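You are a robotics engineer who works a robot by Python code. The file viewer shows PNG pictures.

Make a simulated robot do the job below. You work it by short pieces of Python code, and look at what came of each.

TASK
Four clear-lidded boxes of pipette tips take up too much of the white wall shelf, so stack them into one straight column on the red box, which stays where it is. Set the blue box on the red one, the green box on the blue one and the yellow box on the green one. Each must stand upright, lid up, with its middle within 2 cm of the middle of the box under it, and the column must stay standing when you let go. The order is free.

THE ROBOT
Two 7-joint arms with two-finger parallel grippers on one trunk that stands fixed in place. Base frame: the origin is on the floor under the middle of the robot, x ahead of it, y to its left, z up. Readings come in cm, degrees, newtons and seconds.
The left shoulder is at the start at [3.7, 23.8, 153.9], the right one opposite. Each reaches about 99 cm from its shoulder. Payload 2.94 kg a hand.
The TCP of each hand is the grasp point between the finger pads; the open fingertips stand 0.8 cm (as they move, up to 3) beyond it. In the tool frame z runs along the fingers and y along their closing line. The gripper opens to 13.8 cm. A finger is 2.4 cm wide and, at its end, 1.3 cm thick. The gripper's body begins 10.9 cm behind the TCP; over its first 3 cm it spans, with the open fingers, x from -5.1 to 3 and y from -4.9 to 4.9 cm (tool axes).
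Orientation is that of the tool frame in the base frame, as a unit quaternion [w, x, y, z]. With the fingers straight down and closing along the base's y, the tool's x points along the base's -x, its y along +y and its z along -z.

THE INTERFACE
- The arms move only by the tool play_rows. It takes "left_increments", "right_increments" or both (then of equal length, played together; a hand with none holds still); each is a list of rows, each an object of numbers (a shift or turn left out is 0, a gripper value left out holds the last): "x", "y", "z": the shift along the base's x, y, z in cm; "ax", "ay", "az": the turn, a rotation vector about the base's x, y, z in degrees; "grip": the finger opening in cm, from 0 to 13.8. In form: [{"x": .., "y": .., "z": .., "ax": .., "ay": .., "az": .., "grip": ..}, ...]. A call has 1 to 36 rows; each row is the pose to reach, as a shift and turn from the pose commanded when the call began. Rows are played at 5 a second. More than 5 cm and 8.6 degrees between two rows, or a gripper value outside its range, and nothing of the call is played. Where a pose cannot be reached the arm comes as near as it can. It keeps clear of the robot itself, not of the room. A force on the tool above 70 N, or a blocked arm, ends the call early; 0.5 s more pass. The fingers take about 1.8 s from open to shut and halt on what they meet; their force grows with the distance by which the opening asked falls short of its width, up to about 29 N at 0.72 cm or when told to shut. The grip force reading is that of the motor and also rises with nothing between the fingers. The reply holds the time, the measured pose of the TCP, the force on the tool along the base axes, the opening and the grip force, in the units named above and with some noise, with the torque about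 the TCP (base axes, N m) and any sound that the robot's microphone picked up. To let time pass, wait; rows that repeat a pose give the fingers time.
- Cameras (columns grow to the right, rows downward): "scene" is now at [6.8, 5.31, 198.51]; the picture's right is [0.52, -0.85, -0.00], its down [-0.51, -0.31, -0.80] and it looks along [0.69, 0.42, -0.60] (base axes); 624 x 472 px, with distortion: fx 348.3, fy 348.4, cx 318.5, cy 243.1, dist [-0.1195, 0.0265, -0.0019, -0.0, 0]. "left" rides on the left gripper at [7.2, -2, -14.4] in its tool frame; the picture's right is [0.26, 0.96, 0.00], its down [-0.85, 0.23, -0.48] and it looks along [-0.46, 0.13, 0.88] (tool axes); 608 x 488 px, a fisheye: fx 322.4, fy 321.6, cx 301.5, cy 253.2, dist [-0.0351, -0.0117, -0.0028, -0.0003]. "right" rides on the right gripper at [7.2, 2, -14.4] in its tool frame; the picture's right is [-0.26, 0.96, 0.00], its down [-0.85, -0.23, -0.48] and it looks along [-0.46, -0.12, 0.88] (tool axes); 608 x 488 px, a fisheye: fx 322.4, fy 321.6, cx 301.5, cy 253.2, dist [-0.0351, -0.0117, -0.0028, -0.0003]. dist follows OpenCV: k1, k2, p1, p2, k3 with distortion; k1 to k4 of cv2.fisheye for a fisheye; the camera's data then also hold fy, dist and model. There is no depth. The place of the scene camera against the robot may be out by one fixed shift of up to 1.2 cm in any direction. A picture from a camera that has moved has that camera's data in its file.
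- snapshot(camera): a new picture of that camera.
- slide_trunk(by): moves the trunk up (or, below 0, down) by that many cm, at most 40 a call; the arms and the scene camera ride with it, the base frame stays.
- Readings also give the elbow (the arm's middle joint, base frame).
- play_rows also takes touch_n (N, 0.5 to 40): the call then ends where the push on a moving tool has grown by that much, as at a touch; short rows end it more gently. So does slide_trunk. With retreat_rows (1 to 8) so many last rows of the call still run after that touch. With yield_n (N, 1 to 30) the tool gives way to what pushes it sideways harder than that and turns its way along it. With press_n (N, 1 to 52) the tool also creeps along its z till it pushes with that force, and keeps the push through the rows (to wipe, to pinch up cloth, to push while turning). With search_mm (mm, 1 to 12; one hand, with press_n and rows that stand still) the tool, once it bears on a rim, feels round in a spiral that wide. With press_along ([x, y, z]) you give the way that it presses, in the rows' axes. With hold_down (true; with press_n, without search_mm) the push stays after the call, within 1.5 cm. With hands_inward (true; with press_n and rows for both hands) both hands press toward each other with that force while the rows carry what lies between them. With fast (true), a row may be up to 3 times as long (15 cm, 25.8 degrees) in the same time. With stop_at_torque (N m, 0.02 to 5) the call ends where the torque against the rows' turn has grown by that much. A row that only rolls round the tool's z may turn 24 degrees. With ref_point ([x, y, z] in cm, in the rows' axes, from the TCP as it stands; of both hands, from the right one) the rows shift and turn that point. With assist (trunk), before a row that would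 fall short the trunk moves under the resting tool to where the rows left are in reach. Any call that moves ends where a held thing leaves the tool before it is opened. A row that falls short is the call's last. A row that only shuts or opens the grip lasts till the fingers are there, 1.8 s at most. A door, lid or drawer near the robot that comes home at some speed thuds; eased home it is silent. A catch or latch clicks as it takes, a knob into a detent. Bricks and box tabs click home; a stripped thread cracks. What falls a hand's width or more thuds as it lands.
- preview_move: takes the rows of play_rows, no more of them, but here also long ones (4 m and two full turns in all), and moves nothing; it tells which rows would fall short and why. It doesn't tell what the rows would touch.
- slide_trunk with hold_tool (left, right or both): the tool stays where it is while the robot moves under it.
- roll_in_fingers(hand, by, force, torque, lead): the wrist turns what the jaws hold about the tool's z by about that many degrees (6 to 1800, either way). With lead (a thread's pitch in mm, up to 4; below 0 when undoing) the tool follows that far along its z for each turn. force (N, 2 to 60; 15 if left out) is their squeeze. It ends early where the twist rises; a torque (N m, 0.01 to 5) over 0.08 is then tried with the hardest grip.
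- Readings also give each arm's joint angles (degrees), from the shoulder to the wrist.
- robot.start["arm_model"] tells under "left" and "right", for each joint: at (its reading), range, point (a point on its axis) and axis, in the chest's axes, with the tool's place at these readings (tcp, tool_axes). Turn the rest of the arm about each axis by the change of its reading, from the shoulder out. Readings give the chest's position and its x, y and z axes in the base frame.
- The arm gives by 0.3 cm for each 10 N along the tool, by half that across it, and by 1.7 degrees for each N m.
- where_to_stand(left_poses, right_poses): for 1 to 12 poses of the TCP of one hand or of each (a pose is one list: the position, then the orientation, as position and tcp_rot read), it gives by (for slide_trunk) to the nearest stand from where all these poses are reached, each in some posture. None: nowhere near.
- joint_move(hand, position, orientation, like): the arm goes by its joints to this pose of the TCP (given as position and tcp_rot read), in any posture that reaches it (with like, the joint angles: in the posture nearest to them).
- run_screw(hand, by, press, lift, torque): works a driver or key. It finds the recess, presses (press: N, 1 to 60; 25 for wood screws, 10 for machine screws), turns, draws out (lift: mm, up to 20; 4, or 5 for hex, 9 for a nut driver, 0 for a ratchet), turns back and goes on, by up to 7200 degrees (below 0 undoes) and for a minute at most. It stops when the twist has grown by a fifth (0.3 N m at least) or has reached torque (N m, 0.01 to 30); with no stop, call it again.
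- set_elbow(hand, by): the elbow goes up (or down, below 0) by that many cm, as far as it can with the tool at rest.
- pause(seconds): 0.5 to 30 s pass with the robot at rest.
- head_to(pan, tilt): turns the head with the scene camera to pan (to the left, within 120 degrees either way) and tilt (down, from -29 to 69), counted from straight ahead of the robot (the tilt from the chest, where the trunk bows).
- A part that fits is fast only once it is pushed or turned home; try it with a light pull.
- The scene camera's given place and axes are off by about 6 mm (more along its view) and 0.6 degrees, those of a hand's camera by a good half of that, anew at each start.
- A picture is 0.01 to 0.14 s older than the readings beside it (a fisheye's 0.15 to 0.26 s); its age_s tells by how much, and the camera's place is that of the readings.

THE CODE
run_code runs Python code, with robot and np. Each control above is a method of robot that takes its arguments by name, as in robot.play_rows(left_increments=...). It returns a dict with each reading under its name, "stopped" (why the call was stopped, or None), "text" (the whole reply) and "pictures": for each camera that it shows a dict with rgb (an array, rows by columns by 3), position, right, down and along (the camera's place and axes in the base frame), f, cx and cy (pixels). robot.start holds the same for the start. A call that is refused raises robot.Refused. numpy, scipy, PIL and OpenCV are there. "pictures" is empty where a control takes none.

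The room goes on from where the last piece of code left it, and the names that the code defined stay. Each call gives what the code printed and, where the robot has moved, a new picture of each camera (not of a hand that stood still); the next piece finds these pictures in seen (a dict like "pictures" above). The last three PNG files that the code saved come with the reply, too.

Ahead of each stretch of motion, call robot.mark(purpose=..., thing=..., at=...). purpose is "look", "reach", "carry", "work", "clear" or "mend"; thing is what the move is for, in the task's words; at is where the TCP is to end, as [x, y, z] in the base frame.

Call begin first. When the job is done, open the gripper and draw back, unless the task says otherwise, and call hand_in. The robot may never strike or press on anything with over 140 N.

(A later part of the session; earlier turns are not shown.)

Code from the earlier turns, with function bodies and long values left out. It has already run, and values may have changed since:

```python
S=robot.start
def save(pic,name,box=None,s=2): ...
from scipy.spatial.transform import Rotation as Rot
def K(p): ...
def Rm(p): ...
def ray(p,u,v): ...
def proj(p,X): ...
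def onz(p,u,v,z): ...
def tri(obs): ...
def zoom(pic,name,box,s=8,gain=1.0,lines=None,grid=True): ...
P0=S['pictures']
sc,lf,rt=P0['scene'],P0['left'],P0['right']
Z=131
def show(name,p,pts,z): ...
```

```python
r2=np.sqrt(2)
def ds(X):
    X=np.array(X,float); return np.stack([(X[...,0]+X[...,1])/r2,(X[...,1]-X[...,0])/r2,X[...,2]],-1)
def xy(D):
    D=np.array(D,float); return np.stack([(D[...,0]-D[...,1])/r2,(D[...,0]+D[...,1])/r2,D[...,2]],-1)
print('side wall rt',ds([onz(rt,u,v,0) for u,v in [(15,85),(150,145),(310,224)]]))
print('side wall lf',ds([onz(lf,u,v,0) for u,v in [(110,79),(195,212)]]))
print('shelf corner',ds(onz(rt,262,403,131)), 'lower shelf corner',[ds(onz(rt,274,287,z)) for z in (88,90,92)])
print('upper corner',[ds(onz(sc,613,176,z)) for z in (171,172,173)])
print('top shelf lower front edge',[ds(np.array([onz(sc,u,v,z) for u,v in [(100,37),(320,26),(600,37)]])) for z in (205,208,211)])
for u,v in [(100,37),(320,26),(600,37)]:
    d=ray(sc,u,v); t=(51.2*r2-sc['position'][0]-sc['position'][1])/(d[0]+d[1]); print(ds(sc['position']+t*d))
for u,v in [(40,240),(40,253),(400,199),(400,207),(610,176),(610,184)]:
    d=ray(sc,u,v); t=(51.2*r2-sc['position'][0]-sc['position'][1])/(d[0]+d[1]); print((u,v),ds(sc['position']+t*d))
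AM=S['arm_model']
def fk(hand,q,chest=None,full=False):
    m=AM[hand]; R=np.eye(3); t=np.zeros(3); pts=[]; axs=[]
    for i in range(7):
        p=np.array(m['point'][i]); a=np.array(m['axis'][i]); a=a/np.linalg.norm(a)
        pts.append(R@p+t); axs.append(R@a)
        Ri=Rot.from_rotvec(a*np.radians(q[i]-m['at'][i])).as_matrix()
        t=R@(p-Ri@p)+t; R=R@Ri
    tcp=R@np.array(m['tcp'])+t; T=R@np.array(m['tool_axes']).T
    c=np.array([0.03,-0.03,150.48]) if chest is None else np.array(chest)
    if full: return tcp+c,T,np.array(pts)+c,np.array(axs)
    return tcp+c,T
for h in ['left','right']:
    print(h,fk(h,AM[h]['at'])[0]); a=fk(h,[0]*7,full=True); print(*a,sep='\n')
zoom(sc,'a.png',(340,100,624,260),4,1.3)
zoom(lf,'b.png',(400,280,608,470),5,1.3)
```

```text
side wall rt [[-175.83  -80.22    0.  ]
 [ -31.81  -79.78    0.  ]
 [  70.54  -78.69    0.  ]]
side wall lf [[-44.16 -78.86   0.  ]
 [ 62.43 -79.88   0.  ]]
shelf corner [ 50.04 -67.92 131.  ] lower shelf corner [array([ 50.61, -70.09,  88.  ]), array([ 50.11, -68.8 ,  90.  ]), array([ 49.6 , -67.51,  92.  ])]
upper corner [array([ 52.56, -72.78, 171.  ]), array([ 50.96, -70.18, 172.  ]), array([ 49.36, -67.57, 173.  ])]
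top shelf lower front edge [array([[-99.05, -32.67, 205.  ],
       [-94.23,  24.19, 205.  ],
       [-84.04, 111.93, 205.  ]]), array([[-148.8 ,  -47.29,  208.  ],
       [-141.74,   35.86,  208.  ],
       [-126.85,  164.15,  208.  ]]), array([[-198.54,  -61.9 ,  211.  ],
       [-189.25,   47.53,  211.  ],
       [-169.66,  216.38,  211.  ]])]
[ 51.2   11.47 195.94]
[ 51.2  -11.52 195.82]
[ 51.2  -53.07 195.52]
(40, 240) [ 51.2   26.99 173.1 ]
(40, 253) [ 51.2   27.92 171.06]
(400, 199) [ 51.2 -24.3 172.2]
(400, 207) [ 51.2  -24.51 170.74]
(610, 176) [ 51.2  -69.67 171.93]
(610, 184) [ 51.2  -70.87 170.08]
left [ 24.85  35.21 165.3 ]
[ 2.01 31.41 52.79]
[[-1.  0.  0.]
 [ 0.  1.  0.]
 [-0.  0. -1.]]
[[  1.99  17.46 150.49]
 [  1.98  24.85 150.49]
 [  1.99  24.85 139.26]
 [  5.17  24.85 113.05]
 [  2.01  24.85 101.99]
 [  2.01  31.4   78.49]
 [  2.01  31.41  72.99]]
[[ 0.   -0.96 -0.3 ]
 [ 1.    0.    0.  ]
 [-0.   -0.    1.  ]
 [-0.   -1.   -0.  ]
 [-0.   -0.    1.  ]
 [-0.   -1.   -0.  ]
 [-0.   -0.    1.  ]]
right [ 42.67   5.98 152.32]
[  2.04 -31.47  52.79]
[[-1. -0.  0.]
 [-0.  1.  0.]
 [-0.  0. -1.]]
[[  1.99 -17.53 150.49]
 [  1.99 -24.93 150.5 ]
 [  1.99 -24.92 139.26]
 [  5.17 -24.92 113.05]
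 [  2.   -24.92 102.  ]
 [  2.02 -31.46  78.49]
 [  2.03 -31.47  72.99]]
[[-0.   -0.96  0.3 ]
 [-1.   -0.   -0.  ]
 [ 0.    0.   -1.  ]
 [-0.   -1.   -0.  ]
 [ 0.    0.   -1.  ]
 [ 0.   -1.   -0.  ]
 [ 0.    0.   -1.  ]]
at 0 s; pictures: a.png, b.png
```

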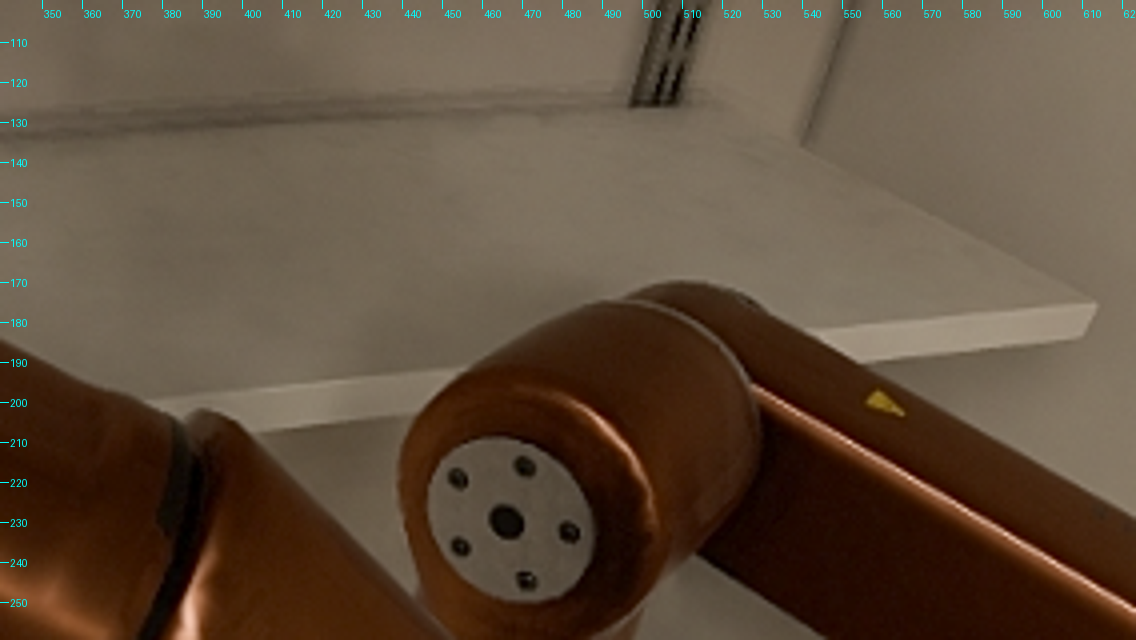

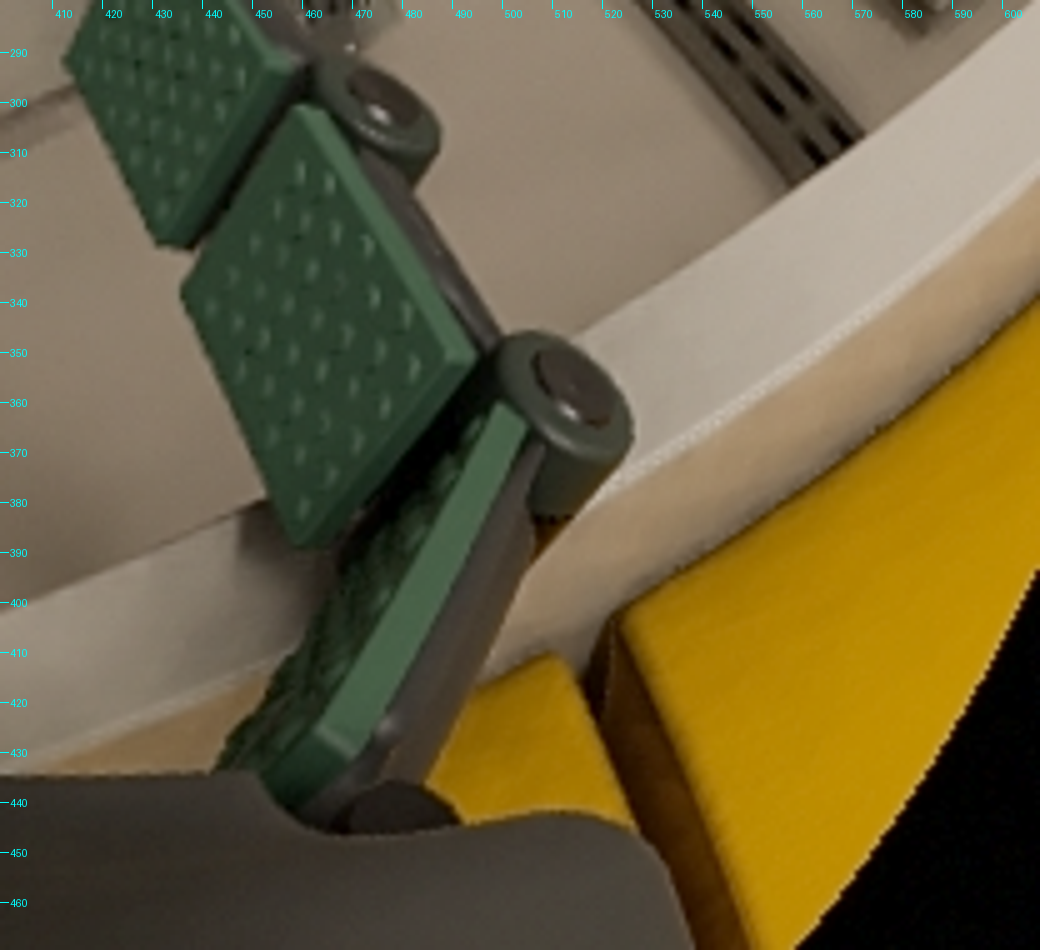

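```python
def Rtool(yaw,pitch):
    # camera below the tool axis; pitch 90 & yaw 0 is the start orientation
    y=np.radians(yaw); t=np.radians(pitch)
    z=np.array([np.cos(t)*np.cos(y),np.cos(t)*np.sin(y),-np.sin(t)])
    yy=np.array([-np.sin(y),np.cos(y),0]); x=np.cross(yy,z)
    return np.array([x,yy,z]).T
def quat(R):
    q=Rot.from_matrix(R).as_quat(); return [float(q[3]),float(q[0]),float(q[1]),float(q[2])]
def Rq(q): return Rot.from_quat([q[1],q[2],q[3],q[0]]).as_matrix()
LIM=np.array(AM['left']['range'])
def jac(hand,q,chest=None):
    p,T,pts,axs=fk(hand,q,chest,True)
    J=np.zeros((6,7))
    for i in range(7):
        J[:3,i]=np.cross(axs[i],p-pts[i]); J[3:,i]=axs[i]*20
    return p,T,J
def ik(hand,P,R,q0,chest=None,it=100):
    q=np.array(q0,float)
    for k in range(it):
        p,T,J=jac(hand,q,chest)
        e=np.r_[P-p,20*Rot.from_matrix(R@T.T).as_rotvec()]
        if np.linalg.norm(e)<0.01: break
        free=np.ones(7,bool)
        for _ in range(4):
            Jf=J*free
            dq=np.degrees(Jf.T@np.linalg.solve(Jf@Jf.T+0.5*np.eye(6),e))
            m=np.abs(dq).max(); 
            if m>10: dq*=10/m
            bad=((q+dq<LIM[:,0])|(q+dq>LIM[:,1]))&free&((q<=LIM[:,0]+1e-6)|(q>=LIM[:,1]-1e-6))
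            if not bad.any(): break
            free&=~bad
        q=np.clip(q+dq,LIM[:,0],LIM[:,1])
    return q,np.linalg.norm(e)
def joints_pts(hand,q,chest=None):
    p,T,pts,axs=fk(hand,q,chest,True)
    wr=p-25.7*T[:,2]
    # forearm end: point of axis 5 nearest the wrist
    fe=pts[4]+axs[4]*((wr-pts[4])@axs[4])
    return dict(sh=pts[1],el=pts[3],f0=pts[4],fe=fe,wr=wr,tcp=p,T=T)
def family(hand,P,R,chest=None,n=150,seed=0):
    rng=np.random.default_rng(seed); out=[]
    for i in range(n):
        q,e=ik(hand,P,R,rng.uniform(LIM[:,0],LIM[:,1]),chest,60)
        if e<0.05 and all(np.abs(q-o).max()>18 for o in out): out.append(q)
    out.sort(key=lambda q:(np.sign(q[5]),q[2]))
    for q in out:
        j=joints_pts(hand,q,chest); print(np.round(q).astype(int),'el',np.round(ds(j['el'])),'fe',np.round(ds(j['fe'])),'wr',np.round(ds(j['wr'])))
    return out
print('blue grasp');  f=family('left',xy([68.8,20.6,134.3]),Rtool(46,40),n=80)
print('blue place');  f=family('left',xy([68.8,-25.4,142.5]),Rtool(38,40),n=80)
print('green grasp'); f=family('right',xy([68.3,-42.3,134.3]),Rtool(45,32),n=80)
print('yellow place'); f=family('right',xy([67.7,-25.3,155]),Rtool(38,20),n=80)
# pads in tool frame
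for h,p in [('left',lf)]:
    T=Rq(S[h+'_tcp_rot']); o=np.array(S[h+'_position'])
    for nm,u,v,yy in [('tipA',430.5,258,6.9),('tipB',412,292,6.9),('d3',431,329,6.9),('d4',455,293,6.9),('m1',459,300,6.9),('m2',435.5,338,6.9),('m3',458,389,6.9),('m4',491,351,6.9)]:
        d=T.T@ray(p,u,v); c=T.T@(p['position']-o); print(nm,c+d*(yy-c[1])/d[1])
```

```text
blue grasp
[ 18 143 -71 143   4 -39 143] el [ 34.  37. 178.] fe [ 46.  25. 148.] wr [ 49.  20. 151.]
[   5   27   37  143    8 -114   21] el [ 36.  25. 118.] fe [ 48.  14. 149.] wr [ 49.  20. 151.]
[-66  79  46 144  29 -70  90] el [ 33.  52. 154.] fe [ 45.  20. 146.] wr [ 49.  20. 151.]
[  36    8   56  139  -19 -114  -23] el [ 40.   2. 122.] fe [ 51.  14. 153.] wr [ 49.  20. 151.]
[  58    3   74  137  -32 -106  -48] el [ 42.  -8. 132.] fe [ 52.  16. 155.] wr [ 49.  20. 151.]
[ 87   6  97 135 -43 -89 -75] el [ 44. -14. 149.] fe [ 53.  19. 156.] wr [ 49.  20. 151.]
[ 131   35  124  133  -47  -54 -122] el [ 44.  -0. 179.] fe [ 53.  24. 155.] wr [ 49.  20. 151.]
[ 108  141 -112  134 -131   64 -111] el [ 31.  50. 156.] fe [ 53.  23. 156.] wr [ 49.  20. 151.]
[  42  136  -64  134 -131   45  -82] el [ 34.  42. 173.] fe [ 53.  19. 156.] wr [ 49.  20. 151.]
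[  13  144  -44  134 -137   36  -62] el [ 35.  34. 179.] fe [ 53.  17. 155.] wr [ 49.  20. 151.]
[ -13   44   55  134 -145  103 -153] el [ 35.  40. 126.] fe [ 51.  26. 153.] wr [ 49.  20. 151.]
[   1   31   61  137 -155  111 -172] el [ 36.  30. 120.] fe [ 50.  27. 152.] wr [ 49.  20. 151.]
[ -66   80   65  130 -130   69 -109] el [ 33.  51. 155.] fe [ 53.  22. 156.] wr [ 49.  20. 151.]
blue place
[ 137   50 -147  118   67  -56  131] el [ 44.   5. 181.] fe [ 47. -18. 155.] wr [ 49. -23. 159.]
[ 122   61 -126  118   62  -73  123] el [ 51.  10. 174.] fe [ 46. -19. 155.] wr [ 49. -23. 159.]
[ 91  65 -86 117  52 -95 110] el [ 57.  12. 161.] fe [ 46. -20. 154.] wr [ 49. -23. 159.]
[  62   50  -47  113   31 -115   88] el [ 57.   9. 144.] fe [ 45. -23. 154.] wr [ 49. -23. 159.]
[  52   -3    4  100  -38 -108   26] el [ 36. -11. 129.] fe [ 47. -29. 157.] wr [ 49. -23. 159.]
[ 61 -23  29  98 -59 -90  10] el [ 26. -18. 133.] fe [ 48. -29. 158.] wr [ 49. -23. 159.]
[ 131   53 -132   96 -102   62  -76] el [ 47.   6. 178.] fe [ 53. -25. 164.] wr [ 49. -23. 159.]
[ 104   64  -92   98 -119   86  -85] el [ 55.  10. 167.] fe [ 53. -24. 164.] wr [ 49. -23. 159.]
[  78   60  -54  100 -136  103  -98] el [ 57.  11. 155.] fe [ 54. -23. 164.] wr [ 49. -23. 159.]
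[  62   49  -28  103 -154  114 -114] el [ 57.   8. 145.] fe [ 53. -21. 164.] wr [ 49. -23. 159.]
[  49    7   12  113  150  115 -166] el [ 42.  -6. 129.] fe [ 51. -17. 160.] wr [ 49. -23. 159.]
[ 59 -23  38 117 125  92 171] el [ 27. -17. 132.] fe [ 49. -16. 158.] wr [ 49. -23. 159.]
green grasp
[ 119    9 -132   59 -161   -3  -46] el [ 18. -35. 167.] fe [ 49. -38. 152.] wr [ 47. -42. 148.]
[ 104   21 -121   64    2   -1  129] el [ 14. -44. 160.] fe [ 44. -46. 144.] wr [ 47. -42. 148.]
[ 103   22 -119   68   22   -5  107] el [ 13. -45. 160.] fe [ 43. -44. 143.] wr [ 47. -42. 148.]
[ 101   23 -112   72   37  -11   86] el [ 13. -46. 159.] fe [ 43. -42. 142.] wr [ 47. -42. 148.]
[ 83  22 -78  74  50 -32  44] el [ 11. -48. 148.] fe [ 44. -38. 144.] wr [ 47. -42. 148.]
[ 73  16 -59  73  45 -44  29] el [ 11. -46. 142.] fe [ 45. -37. 145.] wr [ 47. -42. 148.]
[ 64   5 -38  70  36 -55  13] el [ 13. -40. 136.] fe [ 46. -36. 147.] wr [ 47. -42. 148.]
[ 61 -17  -3  66  14 -65 -13] el [ 17. -29. 133.] fe [ 47. -36. 149.] wr [ 46. -42. 148.]
[ 120    9 -134   69  154    6    0] el [ 18. -34. 167.] fe [ 46. -36. 148.] wr [ 47. -42. 148.]
[ 102   21 -114   56  -40    8  165] el [ 13. -45. 159.] fe [ 46. -49. 146.] wr [ 47. -42. 148.]
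[  63   -2   -7   56 -147   58  160] el [ 14. -37. 135.] fe [ 45. -48. 146.] wr [ 47. -42. 148.]
[  61  -15   16   59 -164   64  147] el [ 17. -31. 134.] fe [ 45. -48. 145.] wr [ 47. -42. 148.]
yellow place
[ 149    5 -145   75  -32   -8 -144] el [ 13. -21. 180.] fe [ 44. -28. 167.] wr [ 44. -22. 164.]
[ 147    8 -142   78  -14  -11 -167] el [ 13. -23. 180.] fe [ 43. -29. 165.] wr [ 44. -22. 164.]
[ 144   11 -138   82    2  -14  172] el [ 12. -26. 180.] fe [ 43. -29. 163.] wr [ 44. -22. 164.]
[ 126   21 -111   88   32  -32  116] el [ 13. -37. 174.] fe [ 41. -25. 158.] wr [ 44. -22. 164.]
[ 96  16 -71  88  31 -56  74] el [ 15. -43. 157.] fe [ 42. -20. 158.] wr [ 44. -22. 164.]
[ 78   0 -44  85  18 -69  46] el [ 18. -37. 144.] fe [ 43. -18. 159.] wr [ 44. -22. 164.]
[ 69 -23 -19  80  -1 -73  19] el [ 20. -24. 138.] fe [ 44. -16. 162.] wr [ 44. -22. 164.]
[ 154   -1 -137   73 -139    7  -32] el [ 13. -16. 179.] fe [ 46. -17. 167.] wr [ 44. -22. 164.]
[ 132   17 -107   71 -112   25  -98] el [ 13. -33. 176.] fe [ 46. -24. 170.] wr [ 44. -22. 164.]
[  98   16  -57   74 -136   54 -130] el [ 16. -42. 158.] fe [ 45. -27. 169.] wr [ 44. -22. 164.]
[  75   -7  -17   77 -164   71 -163] el [ 19. -34. 142.] fe [ 44. -29. 166.] wr [ 44. -22. 164.]
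tipA [ 1.37  6.9  -0.26]
tipB [-1.02  6.9  -0.14]
d3 [-0.9   6.9  -3.52]
d4 [ 1.45  6.9  -3.67]
m1 [ 1.43  6.9  -4.2 ]
m2 [-0.88  6.9  -4.22]
m3 [-0.83  6.9  -7.48]
m4 [ 1.5   6.9  -7.58]
at 0 s; pictures: none, as the robot has not moved
```

```python
def rows_from(P0_,R0_,poses,grips=None):
    rows=[]
    for i,(P,R) in enumerate(poses):
        d=np.array(P)-P0_; a=np.degrees(Rot.from_matrix(R@R0_.T).as_rotvec())
        r=dict(x=float(d[0]),y=float(d[1]),z=float(d[2]),ax=float(a[0]),ay=float(a[1]),az=float(a[2]))
        if grips is not None and grips[i] is not None: r['grip']=float(grips[i])
        rows.append(r)
    return rows
cmd={h:(np.array(S[h+'_position']),Rq(S[h+'_tcp_rot'])) for h in ['left','right']}
def Wpose(wd,yaw,pitch):
    R=Rtool(yaw,pitch); return xy(wd)+25.7*R[:,2],R
poses=[Wpose([40,12,178],20,80),Wpose([41,17,167],40,55),Wpose([44,20,158],46,40),Wpose([49,20.4,151],46,40)]
for P,R in poses: print(ds(P))
r=robot.preview_move(left_increments=rows_from(*cmd['left'],poses)); print(r)
gp=[list(xy([68.8,20.6,134.3]))+quat(Rtool(46,40)),list(xy([68.8,-25.4,142.5]))+quat(Rtool(38,40))]
rp=[list(xy([68.3,-42.3,134.3]))+quat(Rtool(45,32)),list(xy([67.7,-25.3,155]))+quat(Rtool(38,20)),list(xy([62.5,-56.5,134.3]))+quat(Rtool(45,20))]
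print(robot.where_to_stand(left_poses=[[float(a) for a in g] for g in gp],right_poses=[[float(a) for a in g] for g in rp]))
```

```text
[ 44.04  10.11 152.69]
[ 55.68  15.72 145.95]
[ 63.68  20.34 141.48]
[ 68.68  20.74 134.48]
{'stopped': None, 'text': 'left hand would fall short: row 2, 3, 4 (row 2: joint 1, 4 at its end (1 is at the shoulder); short by 14.6 cm and 32.0 degrees; another posture of the arm reaches the last pose; with assist the robot looks for a place from which the rows are in reach)', 'left hand would fall short': 'row 2, 3, 4 (row 2: joint 1, 4 at its end (1 is at the shoulder); short by 14.6 cm and 32.0 degrees; another posture of the arm reaches the last pose; with assist the robot looks for a place from which the rows are in reach)', 'pictures': {}}
{'stopped': None, 'text': 'by: 0.0', 'by': 0.0, 'pictures': {}}
at 0 s; pictures: scene
```

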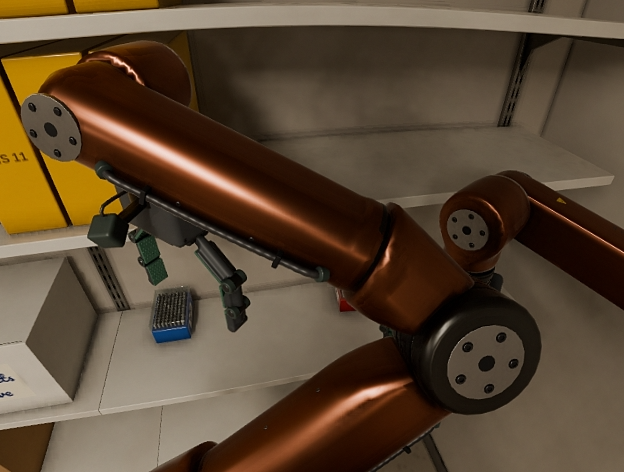

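```python
# room as boxes in shelf coordinates (d into the shelf, s to the left, z)
ROOM={'shelf':([49.7,-68,128.8],[78.5,140,131]),'upper':([49.7,-69,170.2],[78.5,140,172.6]),'top':([49.7,-69,195.5],[78.5,140,198]),
 'lower':([49.7,-68,88],[78.5,140,91]),'binders':([51,8,172],[78.5,140,195]),'carton':([52,39,131],[78.5,140,158]),
 'wall':([78.5,-80,0],[100,140,250]),'side':([-200,-100,0],[100,-79,250]),'bracket':([55,-65,162],[78.5,-61,171])}
BOXES={'blue':([65,16.4,131],[77.5,24.8,137.6]),'red':([64.8,-30.5,131],[77.6,-21,137.6]),'green':([64.8,-46.4,131],[77,-38.2,137.6]),'yellow':([59.6,-60.6,131],[71.8,-52.4,137.6])}
def spheres(hand,q,gap=13.8,chest=None):
    j=joints_pts(hand,q,chest); T=j['T']; p=j['tcp']; sg=-1 if hand=='left' else 1
    out=[];nm=[]
    def seg(a,b,r,n,name):
        for t in np.linspace(0,1,n): out.append(np.r_[a+(b-a)*t,r]); nm.append(name)
    seg(j['sh']+(j['el']-j['sh'])*0.4,j['el'],5.5,4,'upper'); seg(j['el'],j['el'],7.5,1,'elbow')
    seg(j['f0'],j['fe'],4.8,6,'fore'); seg(j['fe']+(j['fe']-j['wr'])*0.2,j['wr'],5.2,3,'wrist')
    seg(j['wr'],p-17*T[:,2],4.8,3,'flange')
    for x in (-4.1,2):
        for y in (-3.9,3.9):
            seg(p+T@[x,y,-11.9],p+T@[x,y,-15],1.3,2,'body')
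    seg(p+T@[7.9,2.2*sg,-15.7],p+T@[7.9,2.2*sg,-15.7],2.8,1,'cam')
    for y in (-1,1):
        seg(p+T@[0,y*(gap/2+0.7),0.5],p+T@[0,y*(gap/2+1),-7],1.4,4,'finger')
    return np.array(out),nm
def clear(hand,q,room,gap=13.8,chest=None,skip=()):
    sp,nm=spheres(hand,q,gap,chest); c=ds(sp[:,:3]); best=(1e9,)
    m=np.array([n not in skip for n in nm])
    for k,(lo,hi) in room.items():
        dd=np.linalg.norm(np.maximum(np.maximum(np.array(lo)-c,c-np.array(hi)),0),axis=1)-sp[:,3]
        dd=np.where(m,dd,1e9); i=dd.argmin()
        if dd[i]<best[0]: best=(round(float(dd[i]),1),nm[i],k)
    return best
def selfclear(hand,q):
    sp,nm=spheres(hand,q); m=np.array([n!='upper' for n in nm]); c=sp[m,:3]
    best=1e9
    for lo,hi in [([-12,-16,100],[11,16,160]),([-8,-9,160],[10,9,205])]:
        dd=np.linalg.norm(np.maximum(np.maximum(np.array(lo)-c,c-np.array(hi)),0),axis=1)-sp[m,3]; best=min(best,dd.min())
    return round(float(best),1)
def armarm(ql,qr):
    a,na=spheres('left',ql); b,nb=spheres('right',qr)
    D=np.linalg.norm(a[:,None,:3]-b[None,:,:3],axis=2)-a[:,None,3]-b[None,:,3]
    i,j=np.unravel_index(D.argmin(),D.shape); return round(float(D[i,j]),1),na[i],nb[j]
ALL={**ROOM,**BOXES}
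def evalpath(hand,q0,q1,n=21,verbose=False):
    q0=np.array(q0,float);q1=np.array(q1,float)
    p0=fk(hand,q0)[0];p1=fk(hand,q1)[0]; u=p1-p0
    best=(1e9,);dev=0;sink=0;sc_=1e9
    for t in np.linspace(0,1,n):
        q=q0+(q1-q0)*t; p=fk(hand,q)[0]
        s=np.clip((p-p0)@u/(u@u),0,1); dev=max(dev,np.linalg.norm(p-p0-s*u)); sink=max(sink,min(p0[2],p1[2])-p[2])
        c=clear(hand,q,ALL); s2=selfclear(hand,q); sc_=min(sc_,s2)
        if verbose: print(round(t,2),np.round(q).astype(int),'tcp',np.round(ds(p)),'el',np.round(ds(joints_pts(hand,q)['el'])),c,s2)
        if c[0]<best[0]: best=c
    return best,round(dev,1),round(sink,1),sc_
qL0=np.array(S['left_joint angles']); qR0=np.array(S['right_joint angles'])
print(clear('left',qL0,ALL),clear('right',qR0,ALL),armarm(qL0,qR0),selfclear('left',qL0))
import time
rng=np.random.default_rng(1)
t0=time.time(); resL=[]
while time.time()-t0<25:
    wd=np.array([rng.uniform(22,48),rng.uniform(-20,40),rng.uniform(148,172)]); yaw=rng.uniform(25,110); pit=rng.uniform(20,80)
    P,R=Wpose(wd,yaw,pit)
    q,e=ik('left',P,R,np.array([90,0,85,130,-40,-80,-60])+rng.normal(0,15,7),it=30)
    if e>0.05 or q[5]>-15 or clear('left',q,ALL)[0]<4: continue
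    ev=evalpath('left',qL0,q,11)
    resL.append((ev,wd,yaw,pit,q))
resL.sort(key=lambda r:-min(r[0][0][0],22-r[0][1]))
print(len(resL))
for r in resL[:15]: print(r[0],np.round(r[1]),round(r[2]),round(r[3]),np.round(r[4]).astype(int))
```

```text
(0.3, 'finger', 'upper') (7.5, 'wrist', 'upper') (-1.1, 'elbow', 'cam') 11.4
39
((-4.1, 'flange', 'upper'), np.float64(21.8), 0, 5.6) [ 40.  -4. 153.] 34 36 [144 -23 146 138 -47 -38 -76]
((-3.7, 'flange', 'upper'), np.float64(26.1), 0, 11.4) [ 41.   2. 156.] 88 22 [ 56 -23  46 139 -86 -71   1]
((-2.8, 'cam', 'upper'), np.float64(26.2), 0, -5.2) [ 35.   2. 170.] 105 62 [ 166  -21  147  142 -145  -54   49]
((-4.7, 'flange', 'upper'), np.float64(26.1), 0, 10.8) [ 41.   4. 155.] 107 36 [ 53 -23  51 141 -96 -84  12]
((-3.5, 'flange', 'upper'), np.float64(26.9), 0, 11.4) [ 39.   4. 159.] 92 29 [ 64 -23  52 142 -91 -74  -5]
((-3.5, 'flange', 'upper'), np.float64(27.3), 0, 6.9) [ 39.  -2. 155.] 92 36 [ 42 -23  28 138 -93 -96  13]
((-3.8, 'flange', 'upper'), np.float64(27.8), 0, 4.9) [ 38.  -4. 154.] 50 26 [ 37 -23  13 138 -64 -92  -2]
((-5.2, 'wrist', 'upper'), np.float64(27.8), 0, 6.7) [ 47. -11. 161.] 80 63 [ 141  -23  147  117 -122  -51   33]
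((-3.0, 'flange', 'upper'), np.float64(28.8), 0, 1.6) [ 35. -11. 153.] 93 23 [  30  -23    8  130 -102  -97   28]
((-3.4, 'flange', 'upper'), np.float64(29.0), 0, 11.4) [ 39.   2. 160.] 88 61 [  63  -22   46  140  -95 -111   -6]
((-5.2, 'wrist', 'upper'), np.float64(29.9), 0, 11.4) [ 48.  -5. 161.] 99 28 [  69  -23   56  121 -105  -75   21]
((-3.6, 'flange', 'upper'), np.float64(30.0), 0, 11.3) [ 38.  -5. 161.] 90 37 [  55  -23   29  134 -100  -98    7]
((-1.5, 'cam', 'upper'), np.float64(30.2), np.float64(0.0), 4.7) [ 33.  -8. 157.] 49 27 [  37  -23    0  136  -73 -100    2]
((-1.6, 'cam', 'upper'), np.float64(30.2), 0, 8.9) [ 31.  -4. 160.] 100 45 [  48  -23   17  142 -112 -113    6]
((-4.5, 'flange', 'upper'), np.float64(30.6), 0, 7.9) [ 45.  -9. 154.] 33 21 [ 45 -23  22 125 -48 -81  -7]
at 0 s; pictures: none, as the robot has not moved
```

```python
def interp_w(keys,n_per=8):
    # keys: (wrist d,s,z,yaw,pitch)
    out=[]
    for a,b in zip(keys[:-1],keys[1:]):
        for t in np.linspace(0,1,n_per+1)[1:]:
            k=np.array(a)*(1-t)+np.array(b)*t; out.append(Wpose(k[:3],k[3],k[4]))
    return out
def wkey(tcp_ds,yaw,pitch):
    R=Rtool(yaw,pitch); w=ds(xy(tcp_ds)-25.7*R[:,2]); return [*w,yaw,pitch]
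def emulate(hand,q,poses,chest=None,verbose=True,every=4,room=ROOM,gap=12):
    q=np.array(q,float); qs=[]
    for i,(P,R) in enumerate(poses):
        q,e=ik(hand,P,R,q,chest,40); qs.append(q)
        if verbose and (i%every==every-1 or e>0.1):
            j=joints_pts(hand,q,chest)
            print(i,np.round(q).astype(int),'e%.1f'%e,'tcp',np.round(ds(P)),'el',np.round(ds(j['el'])),'fe',np.round(ds(j['fe'])),clear(hand,q,room,gap,chest,skip=('finger',)))
        if e>3: break
    return qs
for dz,th in [(-28,35),(-18,40),(0,50)]:
    print('trunk',dz,'pitch',th)
    ch=[0.03,-0.03,150.48+dz]
    keys=[[42.5,7.4,191+dz,0,90],[38,0,180+dz*0.6,20,85],[40,-3 if dz>-25 else 8,165,40,60],wkey([62,8,143],46,th),wkey([69.3,20.6,142],46,th),wkey([69.3,20.6,134.3],46,th),wkey([68,18,141],46,th),wkey([69.2,-25.4,142.5],38,th)]
    emulate('left',qL0,interp_w(keys),ch,every=8)
```

```text
trunk -28 pitch 35
7 [143 -20  79 122  34 115 107] e0.0 tcp [ 40.  -1. 138.] el [ 13. -18. 145.] fe [ 33.   4. 163.] (8.4, 'wrist', 'upper')
15 [138  -9  70 124  54  98 117] e0.0 tcp [ 53.   7. 143.] el [ 21. -17. 148.] fe [ 35.  11. 162.] (5.8, 'wrist', 'upper')
23 [128 -11  73 136  85  80 115] e0.0 tcp [ 62.   8. 143.] el [ 23. -19. 142.] fe [ 37.  10. 153.] (10.0, 'wrist', 'upper')
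31 [129  11  79 130  96  79  99] e0.0 tcp [ 69.  21. 142.] el [ 34. -12. 149.] fe [ 45.  21. 151.] (8.3, 'wrist', 'upper')
39 [124  10  87 139 107  78  91] e0.0 tcp [ 69.  21. 134.] el [ 36. -13. 145.] fe [ 44.  20. 144.] (3.0, 'cam', 'shelf')
47 [128   6  80 133  96  78 101] e0.0 tcp [ 68.  18. 141.] el [ 32. -14. 147.] fe [ 43.  19. 150.] (9.5, 'wrist', 'upper')
55 [119 -22  83 100  91  75 159] e0.0 tcp [ 69. -25. 142.] el [ 21. -22. 134.] fe [ 48. -17. 155.] (7.8, 'wrist', 'upper')
trunk -18 pitch 40
7 [135 -23  73 129  35 115 102] e0.0 tcp [ 40.  -1. 144.] el [ 15. -20. 151.] fe [ 33.   4. 169.] (6.5, 'wrist', 'upper')
15 [113 -23  60 134  68 108 124] e0.0 tcp [ 53.  -4. 143.] el [ 21. -23. 142.] fe [ 36.   1. 162.] (5.8, 'wrist', 'upper')
22 [ 92  -1  49 144  93 115 113] e0.1 tcp [ 61.   6. 143.] el [ 38. -19. 135.] fe [ 38.   9. 156.] (4.4, 'elbow', 'shelf')
23 [ 91   1  50 144  97 115 113] e0.5 tcp [ 62.   8. 143.] el [ 40. -18. 135.] fe [ 39.  10. 156.] (2.7, 'elbow', 'shelf')
24 [ 91   4  52 144  99 115 111] e0.3 tcp [ 63.  10. 143.] el [ 41. -17. 135.] fe [ 40.  11. 155.] (1.6, 'elbow', 'shelf')
31 [ 92  20  68 137 113 113 102] e0.0 tcp [ 69.  21. 142.] el [ 49.  -9. 138.] fe [ 45.  22. 154.] (-0.3, 'elbow', 'shelf')
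39 [ 85  15  78 143 123 111 101] e0.0 tcp [ 69.  21. 134.] el [ 48. -10. 132.] fe [ 45.  21. 146.] (-5.6, 'elbow', 'shelf')
47 [ 91  15  67 140 112 113 104] e0.0 tcp [ 68.  18. 141.] el [ 47. -11. 137.] fe [ 44.  19. 153.] (-1.4, 'elbow', 'shelf')
55 [ 88 -18  51 107 110  97 162] e0.0 tcp [ 69. -25. 142.] el [ 29. -22. 130.] fe [ 49. -17. 157.] (6.0, 'wrist', 'upper')
trunk 0 pitch 50
6 [124 -23  66 138  37 115  91] e0.6 tcp [ 40.   0. 156.] el [ 18. -22. 165.] fe [ 33.   5. 181.] (3.2, 'body', 'upper')
7 [124 -23  68 139  39 115  93] e1.7 tcp [ 40.  -1. 154.] el [ 19. -22. 164.] fe [ 34.   5. 180.] (2.9, 'body', 'upper')
8 [119 -23  67 142  45 115  95] e2.0 tcp [ 42.  -2. 153.] el [ 20. -22. 162.] fe [ 35.   5. 178.] (2.4, 'body', 'upper')
9 [115 -23  66 144  50 115  97] e2.4 tcp [ 43.  -2. 151.] el [ 21. -23. 161.] fe [ 35.   5. 176.] (2.8, 'body', 'upper')
10 [112 -23  67 144  56 115 101] e2.8 tcp [ 45.  -3. 149.] el [ 22. -23. 159.] fe [ 36.   4. 174.] (2.1, 'flange', 'upper')
11 [107 -23  67 144  62 115 104] e3.3 tcp [ 46.  -4. 148.] el [ 23. -23. 157.] fe [ 38.   4. 173.] (0.8, 'flange', 'upper')
at 0 s; pictures: none, as the robot has not moved
```

```python
res=[]
for wd,pit in [([22,-45,152],32),([20,-43,150],32),([22,-43,156],35),([20,-48,156],40),([24,-44,160],45)]:
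    P,R=Wpose(wd,45,pit)
    for seed in ([60,0,-40,115,20,-70,20],[75,20,-65,115,40,-55,50],[95,35,-90,115,50,-40,80],[115,35,-115,115,40,-20,115]):
        q,e=ik('right',P,R,seed)
        ev=evalpath('right',qR0,q,21)
        aa=min(armarm(qL0,qR0+(q-qR0)*t)[0] for t in np.linspace(0,1,21))
        print(wd,pit,np.round(q).astype(int),'e%.2f'%e,'tcp',np.round(ds(P)),'el',np.round(ds(joints_pts('right',q)['el'])),ev,aa)
```

```text
[22, -45, 152] 32 [ 41  23 -25 122  39 -81  16] e0.00 tcp [ 44. -45. 138.] el [ -3. -46. 127.] ((-1.4, 'finger', 'upper'), np.float64(28.9), np.float64(0.0), 15.0) -1.1
[22, -45, 152] 32 [ 61  54 -58 123  44 -51  45] e0.00 tcp [ 44. -45. 138.] el [-11. -57. 144.] ((-1.4, 'finger', 'upper'), np.float64(20.1), 0, 16.8) -1.1
[22, -45, 152] 32 [ 86  62 -91 122  32 -31  72] e0.00 tcp [ 44. -45. 138.] el [-11. -57. 158.] ((4.4, 'finger', 'upper'), np.float64(13.5), 0, 18.2) -1.1
[22, -45, 152] 32 [ 104   61 -115  118    9  -20  102] e0.00 tcp [ 44. -45. 138.] el [ -9. -55. 165.] ((6.8, 'cam', 'upper'), np.float64(10.5), 0, 20.7) -1.1
[20, -43, 150] 32 [ 37  23 -26 126  36 -81  17] e0.01 tcp [ 42. -43. 136.] el [ -5. -45. 125.] ((-1.4, 'finger', 'upper'), np.float64(27.0), 0, 14.2) -1.1
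[20, -43, 150] 32 [ 58  54 -58 128  38 -52  49] e0.00 tcp [ 42. -43. 136.] el [-12. -57. 143.] ((-0.2, 'finger', 'upper'), np.float64(18.2), 0, 16.4) -1.1
[20, -43, 150] 32 [ 82  63 -90 126  25 -34  75] e0.01 tcp [ 42. -43. 136.] el [-12. -57. 156.] ((6.9, 'cam', 'upper'), np.float64(12.4), 0, 18.0) -1.1
[20, -43, 150] 32 [ 101   62 -114  122    5  -24  104] e0.00 tcp [ 42. -43. 136.] el [-10. -56. 164.] ((7.1, 'wrist', 'upper'), np.float64(10.6), 0, 20.4) -1.1
[22, -43, 156] 35 [ 46  21 -24 124  41 -89  20] e0.00 tcp [ 43. -43. 141.] el [ -1. -46. 129.] ((-1.4, 'finger', 'upper'), np.float64(31.2), 0, 14.5) -1.1
[22, -43, 156] 35 [ 66  54 -56 126  50 -57  47] e0.00 tcp [ 43. -43. 141.] el [-10. -57. 147.] ((-1.4, 'finger', 'upper'), np.float64(22.8), 0, 15.6) -1.1
[22, -43, 156] 35 [ 93  63 -92 126  41 -35  69] e0.00 tcp [ 43. -43. 141.] el [-11. -56. 161.] ((1.6, 'finger', 'upper'), np.float64(15.7), 0, 16.5) -1.1
[22, -43, 156] 35 [ 114   61 -120  122   19  -19  101] e0.00 tcp [ 43. -43. 141.] el [ -9. -53. 170.] ((6.7, 'cam', 'upper'), np.float64(10.6), 0, 18.7) -1.1
[20, -48, 156] 40 [ 44  27 -19 122  49 -91  15] e0.00 tcp [ 40. -48. 139.] el [ -4. -49. 129.] ((-1.4, 'finger', 'upper'), np.float64(31.9), 0, 15.3) -1.1
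[20, -48, 156] 40 [ 66  61 -56 125  60 -54  39] e0.00 tcp [ 40. -48. 139.] el [-14. -58. 149.] ((-1.4, 'finger', 'upper'), np.float64(23.1), 0, 16.7) -1.4
[20, -48, 156] 40 [ 97  69 -98 125  54 -30  57] e0.00 tcp [ 40. -48. 139.] el [-14. -56. 164.] ((1.3, 'finger', 'upper'), np.float64(15.0), 0, 17.0) -1.1
[20, -48, 156] 40 [ 119   64 -130  120   24  -11   94] e0.01 tcp [ 40. -48. 139.] el [-11. -52. 172.] ((7.2, 'cam', 'upper'), np.float64(8.4), 0, 19.3) -1.1
[24, -44, 160] 45 [  52   22  -22  120   48 -100   21] e0.00 tcp [ 42. -44. 142.] el [  2. -48. 132.] ((-1.4, 'finger', 'upper'), np.float64(34.4), 0, 15.2) -1.1
[24, -44, 160] 45 [ 74  54 -57 122  65 -64  42] e0.00 tcp [ 42. -44. 142.] el [ -8. -57. 151.] ((-0.8, 'finger', 'upper'), np.float64(26.9), np.float64(0.0), 15.9) -1.4
[24, -44, 160] 45 [105  62 -97 123  67 -36  55] e0.01 tcp [ 42. -44. 142.] el [-10. -55. 167.] ((-1.4, 'finger', 'upper'), np.float64(20.1), 0, 15.2) -1.2
[24, -44, 160] 45 [ 132   53 -137  119   38   -8   94] e0.00 tcp [ 42. -44. 142.] el [ -6. -47. 179.] ((6.5, 'cam', 'upper'), np.float64(11.8), 0, 16.2) -1.1
at 0 s; pictures: none, as the robot has not moved
```

```python
for dz,th in [(-24,32),(-27,32)]:
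    print('LEFT trunk',dz,'pitch',th)
    ch=[0.03,-0.03,150.48+dz]
    keys=[[42.5,7.4,191+dz,0,90],[38.5,7.4,190+dz,35,82],[39.5,9,162,44,58],wkey([62,14,143],46,th),wkey([69,20.6,141],46,th),wkey([69,20.6,134.3],46,th),wkey([68,18,141],46,th),wkey([68,0,143],42,th),wkey([68.9,-25.4,142.5],38,th),wkey([60,-24.2,142.5],38,th),[38,0,160,44,60]]
    emulate('left',qL0,interp_w(keys),ch,every=8)
    print('RIGHT')
    keys=[[20,-43,150+dz,45,32],[22,-43,150,45,32],wkey([61,-42.3,135.5],45,32),wkey([68.3,-42.3,134.3],45,32),wkey([67,-42,146],45,32),wkey([68.7,-25.4,148.5],38,32),wkey([58,-24.2,148.5],38,32),wkey([52,-56.5,138],45,22),wkey([62.5,-56.5,134.3],45,22),wkey([62,-50,150],45,22),wkey([68,-25.3,155],38,22),wkey([56,-24,155],38,22)]
    emulate('right',[82,63,-90,126,25,-34,75],interp_w(keys),ch,every=8)
```

```text
LEFT trunk -24 pitch 32
7 [128 -10  58 127  32 115  99] e0.0 tcp [ 42.   7. 141.] el [ 23. -19. 147.] fe [ 32.  10. 165.] (6.8, 'wrist', 'upper')
15 [118  -6  56 136  61 105 107] e0.0 tcp [ 53.   9. 140.] el [ 29. -20. 143.] fe [ 34.  11. 159.] (7.9, 'wrist', 'upper')
23 [ 97  11  51 144 101 115 104] e0.2 tcp [ 62.  14. 143.] el [ 44. -15. 135.] fe [ 37.  15. 152.] (-0.3, 'elbow', 'shelf')
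31 [ 95  20  66 137 116 111 103] e0.0 tcp [ 69.  21. 141.] el [ 48. -10. 135.] fe [ 44.  22. 149.] (-3.4, 'elbow', 'shelf')
39 [ 89  17  75 144 125 110 101] e0.0 tcp [ 69.  21. 134.] el [ 48. -11. 130.] fe [ 44.  21. 142.] (-6.1, 'elbow', 'shelf')
47 [ 95  16  63 139 114 111 105] e0.0 tcp [ 68.  18. 141.] el [ 47. -12. 134.] fe [ 43.  19. 149.] (-3.6, 'elbow', 'shelf')
55 [ 92  -3  52 133 111 106 128] e0.0 tcp [ 68.   0. 143.] el [ 37. -19. 128.] fe [ 44.   5. 152.] (4.7, 'elbow', 'shelf')
63 [ 90 -17  47 106 111  94 162] e0.0 tcp [ 69. -25. 142.] el [ 30. -22. 125.] fe [ 47. -16. 154.] (9.0, 'fore', 'shelf')
71 [ 87 -23  35 117 104 103 160] e0.0 tcp [ 60. -24. 142.] el [ 26. -22. 123.] fe [ 38. -15. 154.] (12.2, 'cam', 'shelf')
79 [108 -17  47 136  62 115 118] e0.0 tcp [ 51.  -0. 138.] el [ 26. -23. 135.] fe [ 33.   3. 157.] (10.3, 'wrist', 'upper')
RIGHT
7 [119  67 -93 120  78 -33  52] e0.0 tcp [ 44. -43. 136.] el [-13. -52. 150.] fe [ 19. -39. 146.] (18.5, 'body', 'shelf')
15 [116  41 -93  88  86 -31  42] e0.0 tcp [ 61. -42. 136.] el [  4. -47. 148.] fe [ 37. -37. 145.] (5.9, 'cam', 'shelf')
23 [114  28 -90  68  94 -33  29] e0.0 tcp [ 68. -42. 134.] el [ 11. -43. 145.] fe [ 45. -37. 145.] (2.1, 'cam', 'shelf')
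31 [120  25 -81  55 105 -47  16] e0.0 tcp [ 67. -42. 146.] el [ 11. -40. 149.] fe [ 44. -36. 158.] (6.3, 'wrist', 'upper')
39 [133  15 -88  59  97 -48  46] e0.0 tcp [ 69. -25. 148.] el [ 13. -30. 153.] fe [ 45. -18. 158.] (3.3, 'wrist', 'upper')
47 [139  33 -92  91  90 -45  65] e0.0 tcp [ 58. -24. 148.] el [  4. -36. 159.] fe [ 34. -18. 157.] (9.1, 'body', 'upper')
55 [114  59 -98  94  96 -17  25] e0.0 tcp [ 52. -56. 138.] el [ -7. -52. 148.] fe [ 27. -51. 145.] (12.2, 'body', 'shelf')
63 [108  42 -92  73 102 -19  14] e0.0 tcp [ 62. -56. 134.] el [  3. -50. 143.] fe [ 38. -50. 142.] (2.3, 'cam', 'shelf')
71 [119  39 -86  66 108 -34  14] e0.0 tcp [ 62. -50. 150.] el [  4. -46. 150.] fe [ 38. -44. 158.] (7.1, 'body', 'bracket')
79 [140  19 -98  64  96 -36  55] e0.0 tcp [ 68. -25. 155.] el [ 10. -29. 157.] fe [ 43. -18. 160.] (2.5, 'wrist', 'upper')
87 [ 149   38 -104   96   84  -33   76] e0.0 tcp [ 56. -24. 155.] el [ -2. -33. 163.] fe [ 30. -19. 159.] (6.1, 'body', 'upper')
LEFT trunk -27 pitch 32
7 [128 -10  58 127  32 115  99] e0.0 tcp [ 42.   7. 138.] el [ 23. -19. 144.] fe [ 32.  10. 162.] (8.1, 'wrist', 'upper')
15 [121  -5  55 132  60 107 109] e0.0 tcp [ 53.   9. 140.] el [ 29. -19. 142.] fe [ 34.  11. 159.] (7.9, 'wrist', 'upper')
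23 [115   1  61 141  94  96 103] e0.0 tcp [ 62.  14. 143.] el [ 34. -18. 140.] fe [ 37.  15. 151.] (10.5, 'elbow', 'shelf')
31 [113  14  72 135 106  94  98] e0.0 tcp [ 69.  21. 141.] el [ 41. -13. 142.] fe [ 44.  21. 149.] (6.1, 'elbow', 'shelf')
39 [108  12  80 142 115  93  94] e0.0 tcp [ 69.  21. 134.] el [ 42. -14. 138.] fe [ 44.  21. 142.] (2.1, 'cam', 'shelf')
47 [113   9  71 136 105  93 101] e0.0 tcp [ 68.  18. 141.] el [ 39. -15. 141.] fe [ 43.  19. 149.] (6.7, 'elbow', 'shelf')
55 [109 -10  66 130 102  90 124] e0.0 tcp [ 68.   0. 143.] el [ 30. -21. 134.] fe [ 44.   5. 152.] (8.8, 'wrist', 'upper')
63 [105 -22  65 104 101  83 159] e0.0 tcp [ 69. -25. 142.] el [ 24. -23. 129.] fe [ 47. -17. 154.] (9.1, 'wrist', 'upper')
71 [ 93 -23  40 114 102 102 159] e0.0 tcp [ 60. -24. 142.] el [ 25. -23. 123.] fe [ 38. -15. 154.] (12.2, 'cam', 'shelf')
79 [112 -15  49 132  60 115 119] e0.0 tcp [ 51.  -0. 138.] el [ 26. -22. 135.] fe [ 33.   3. 157.] (10.3, 'wrist', 'upper')
RIGHT
7 [122  67 -93 117  86 -34  47] e0.0 tcp [ 44. -43. 136.] el [-13. -51. 148.] fe [ 19. -39. 146.] (18.5, 'body', 'shelf')
15 [119  40 -91  85  92 -34  37] e0.0 tcp [ 61. -42. 136.] el [  4. -46. 146.] fe [ 37. -37. 146.] (5.9, 'cam', 'shelf')
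23 [116  27 -88  64  98 -36  25] e0.0 tcp [ 68. -42. 134.] el [ 11. -42. 143.] fe [ 45. -36. 146.] (2.1, 'cam', 'shelf')
31 [122  22 -78  46 108 -51  11] e0.0 tcp [ 67. -42. 146.] el [ 12. -38. 146.] fe [ 45. -36. 159.] (6.3, 'wrist', 'upper')
39 [134  13 -86  51 101 -51  39] e0.0 tcp [ 69. -25. 148.] el [ 14. -29. 150.] fe [ 45. -17. 159.] (3.3, 'wrist', 'upper')
47 [140  33 -91  86  95 -47  60] e0.0 tcp [ 58. -24. 148.] el [  3. -35. 156.] fe [ 34. -18. 157.] (9.1, 'body', 'upper')
55 [114  59 -92  91 101 -22  20] e0.0 tcp [ 52. -56. 138.] el [ -7. -52. 144.] fe [ 27. -50. 146.] (12.2, 'body', 'shelf')
63 [108  41 -88  70 104 -24  11] e0.0 tcp [ 62. -56. 134.] el [  4. -50. 141.] fe [ 38. -50. 143.] (2.3, 'cam', 'shelf')
71 [120  37 -82  60 110 -39  10] e0.0 tcp [ 62. -50. 150.] el [  5. -45. 147.] fe [ 38. -44. 159.] (7.1, 'body', 'bracket')
79 [140  17 -93  57  99 -40  47] e0.0 tcp [ 68. -25. 155.] el [ 11. -29. 153.] fe [ 43. -18. 160.] (2.5, 'wrist', 'upper')
87 [149  37 -99  91  90 -37  69] e0.0 tcp [ 56. -24. 155.] el [ -1. -33. 160.] fe [ 30. -18. 159.] (6.1, 'body', 'upper')
at 0 s; pictures: none, as the robot has not moved
```

```python
for wd,yaw,pit in [([20,-43,150],45,32),([18,-44,160],45,32),([17,-44,168],45,32),([16,-45,176],45,32),([18,-46,168],45,45),([18,-46,176],45,45)]:
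    P,R=Wpose(wd,yaw,pit)
    for seed in ([85,60,-85,125,35,-40,65],[100,60,-100,125,40,-30,75],[125,55,-110,120,60,-35,70],[145,50,-120,120,60,-30,80]):
        q,e=ik('right',P,R,seed)
        ev=evalpath('right',qR0,q,21)
        aa=[armarm(qL0,qR0+(q-qR0)*t)[0] for t in np.linspace(0,1,21)]
        print(wd,pit,np.round(q).astype(int),'e%.2f'%e,'tcp',np.round(ds(P)),'el',np.round(ds(joints_pts('right',q)['el'])),ev,aa[:4],min(aa[4:]))
```

```text
[20, -43, 150] 32 [ 77  62 -84 127  29 -37  69] e0.00 tcp [ 42. -43. 136.] el [-12. -58. 153.] ((5.0, 'finger', 'upper'), np.float64(13.4), 0, 17.6) [-1.1, -0.4, 0.3, 1.1] 2.1
[20, -43, 150] 32 [ 86  63 -95 126  22 -32  80] e0.00 tcp [ 42. -43. 136.] el [-12. -57. 158.] ((7.1, 'cam', 'upper'), np.float64(11.7), 0, 18.4) [-1.1, -0.2, 0.8, 1.8] 2.9
[20, -43, 150] 32 [  91   63 -102  125   17  -29   87] e0.00 tcp [ 42. -43. 136.] el [-11. -57. 160.] ((7.2, 'wrist', 'upper'), np.float64(11.0), 0, 18.9) [-1.1, -0.1, 1.1, 2.2] 3.1
[20, -43, 150] 32 [  98   63 -110  123    9  -26   98] e0.00 tcp [ 42. -43. 136.] el [-10. -56. 163.] ((7.2, 'wrist', 'upper'), np.float64(10.6), 0, 19.9) [-1.1, 0.2, 1.5, 2.4] 2.9
[18, -44, 160] 32 [ 91  70 -84 131  48 -36  63] e0.00 tcp [ 40. -44. 146.] el [-15. -57. 162.] ((0.2, 'finger', 'upper'), np.float64(17.5), 0, 15.6) [-1.1, -1.2, -1.1, -0.8] -0.8
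[18, -44, 160] 32 [ 103   71 -100  130   41  -28   73] e0.00 tcp [ 40. -44. 146.] el [-15. -55. 166.] ((2.2, 'finger', 'upper'), np.float64(14.0), np.float64(0.0), 16.2) [-1.1, -0.9, -0.6, -0.2] 0.5
[18, -44, 160] 32 [ 108   71 -106  129   37  -25   79] e0.00 tcp [ 40. -44. 146.] el [-15. -54. 168.] ((3.7, 'finger', 'upper'), np.float64(12.5), 0, 16.6) [-1.1, -0.8, -0.4, 0.2] 1.0
[18, -44, 160] 32 [ 115   70 -116  128   28  -20   89] e0.00 tcp [ 40. -44. 146.] el [-15. -53. 171.] ((7.0, 'finger', 'upper'), np.float64(10.1), 0, 17.5) [-1.1, -0.6, 0.1, 1.0] 1.4
[17, -44, 168] 32 [103  74 -83 130  66 -37  55] e0.01 tcp [ 39. -44. 154.] el [-17. -55. 167.] ((1.1, 'finger', 'upper'), np.float64(24.1), 0, 14.5) [-1.1, -1.8, -2.1, -2.0] -3.6
[17, -44, 168] 32 [ 119   74 -104  130   62  -26   63] e0.00 tcp [ 39. -44. 154.] el [-18. -52. 172.] ((0.5, 'finger', 'upper'), np.float64(19.8), 0, 14.2) [-1.1, -1.6, -1.7, -1.5] -2.9
[17, -44, 168] 32 [ 123   74 -110  129   60  -23   66] e0.00 tcp [ 39. -44. 154.] el [-18. -51. 174.] ((0.5, 'finger', 'upper'), np.float64(18.5), 0, 14.2) [-1.1, -1.5, -1.6, -1.3] -2.6
[17, -44, 168] 32 [ 134   71 -125  128   50  -15   77] e0.00 tcp [ 39. -44. 154.] el [-17. -49. 177.] ((1.5, 'finger', 'upper'), np.float64(14.2), np.float64(0.0), 14.9) [-1.1, -1.2, -0.9, -0.5] -1.5
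[16, -45, 176] 32 [112  76 -81 124  87 -40  43] e0.00 tcp [ 38. -45. 162.] el [-19. -53. 171.] ((3.9, 'finger', 'upper'), np.float64(30.8), 0, 14.9) [-1.1, -2.3, -2.9, -2.5] -4.6
[16, -45, 176] 32 [ 133   75 -106  124   91  -27   43] e0.01 tcp [ 38. -45. 162.] el [-20. -49. 177.] ((3.4, 'finger', 'upper'), np.float64(28.2), 0, 13.6) [-1.1, -2.2, -2.7, -2.4] -4.7
[16, -45, 176] 32 [ 136   75 -111  124   92  -25   43] e0.00 tcp [ 38. -45. 162.] el [-20. -48. 178.] ((3.2, 'finger', 'upper'), np.float64(27.7), 0, 13.4) [-1.1, -2.2, -2.7, -2.4] -4.8
[16, -45, 176] 32 [ 153   68 -132  123  102  -12   38] e0.00 tcp [ 38. -45. 162.] el [-19. -42. 183.] ((2.5, 'finger', 'upper'), np.float64(25.9), 0, 11.7) [-1.1, -2.1, -2.5, -2.1] -5.0
[18, -46, 168] 45 [108  74 -88 127  86 -43  41] e0.00 tcp [ 36. -46. 150.] el [-17. -54. 169.] ((-0.3, 'finger', 'upper'), np.float64(26.4), 0, 14.7) [-1.1, -2.0, -2.5, -2.2] -3.6
[18, -46, 168] 45 [ 128   72 -113  127   90  -29   41] e0.00 tcp [ 36. -46. 150.] el [-17. -50. 176.] ((-1.4, 'finger', 'upper'), np.float64(23.0), 0, 13.5) [-1.1, -1.9, -2.3, -2.0] -3.2
[18, -46, 168] 45 [ 131   71 -117  127   91  -27   41] e0.00 tcp [ 36. -46. 150.] el [-17. -49. 177.] ((-1.4, 'finger', 'upper'), np.float64(22.5), 0, 13.3) [-1.1, -1.9, -2.2, -1.9] -3.3
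[18, -46, 168] 45 [ 147   62 -137  126  100  -13   38] e0.00 tcp [ 36. -46. 150.] el [-15. -43. 183.] ((-1.4, 'finger', 'upper'), np.float64(20.8), 0, 11.2) [-1.1, -1.8, -2.0, -1.5] -3.4
[18, -46, 176] 45 [115  74 -83 120 100 -50  33] e0.00 tcp [ 36. -46. 158.] el [-17. -52. 172.] ((1.8, 'finger', 'upper'), np.float64(33.7), 0, 15.3) [-1.1, -2.4, -2.8, -2.1] -4.1
[18, -46, 176] 45 [ 134   72 -106  120  109  -38   29] e0.01 tcp [ 36. -46. 158.] el [-18. -48. 178.] ((1.1, 'finger', 'upper'), np.float64(31.8), 0, 14.5) [-1.1, -2.4, -2.8, -2.1] -3.6
[18, -46, 176] 45 [ 136   72 -109  120  110  -37   28] e0.00 tcp [ 36. -46. 158.] el [-18. -48. 178.] ((1.0, 'finger', 'upper'), np.float64(31.6), 0, 14.3) [-1.1, -2.4, -2.8, -2.1] -3.6
[18, -46, 176] 45 [ 145   68 -120  119  117  -31   23] e0.00 tcp [ 36. -46. 158.] el [-17. -45. 181.] ((0.3, 'finger', 'upper'), np.float64(30.9), 0, 13.4) [-1.1, -2.4, -2.8, -2.1] -3.7
at 0 s; pictures: none, as the robot has not moved
```

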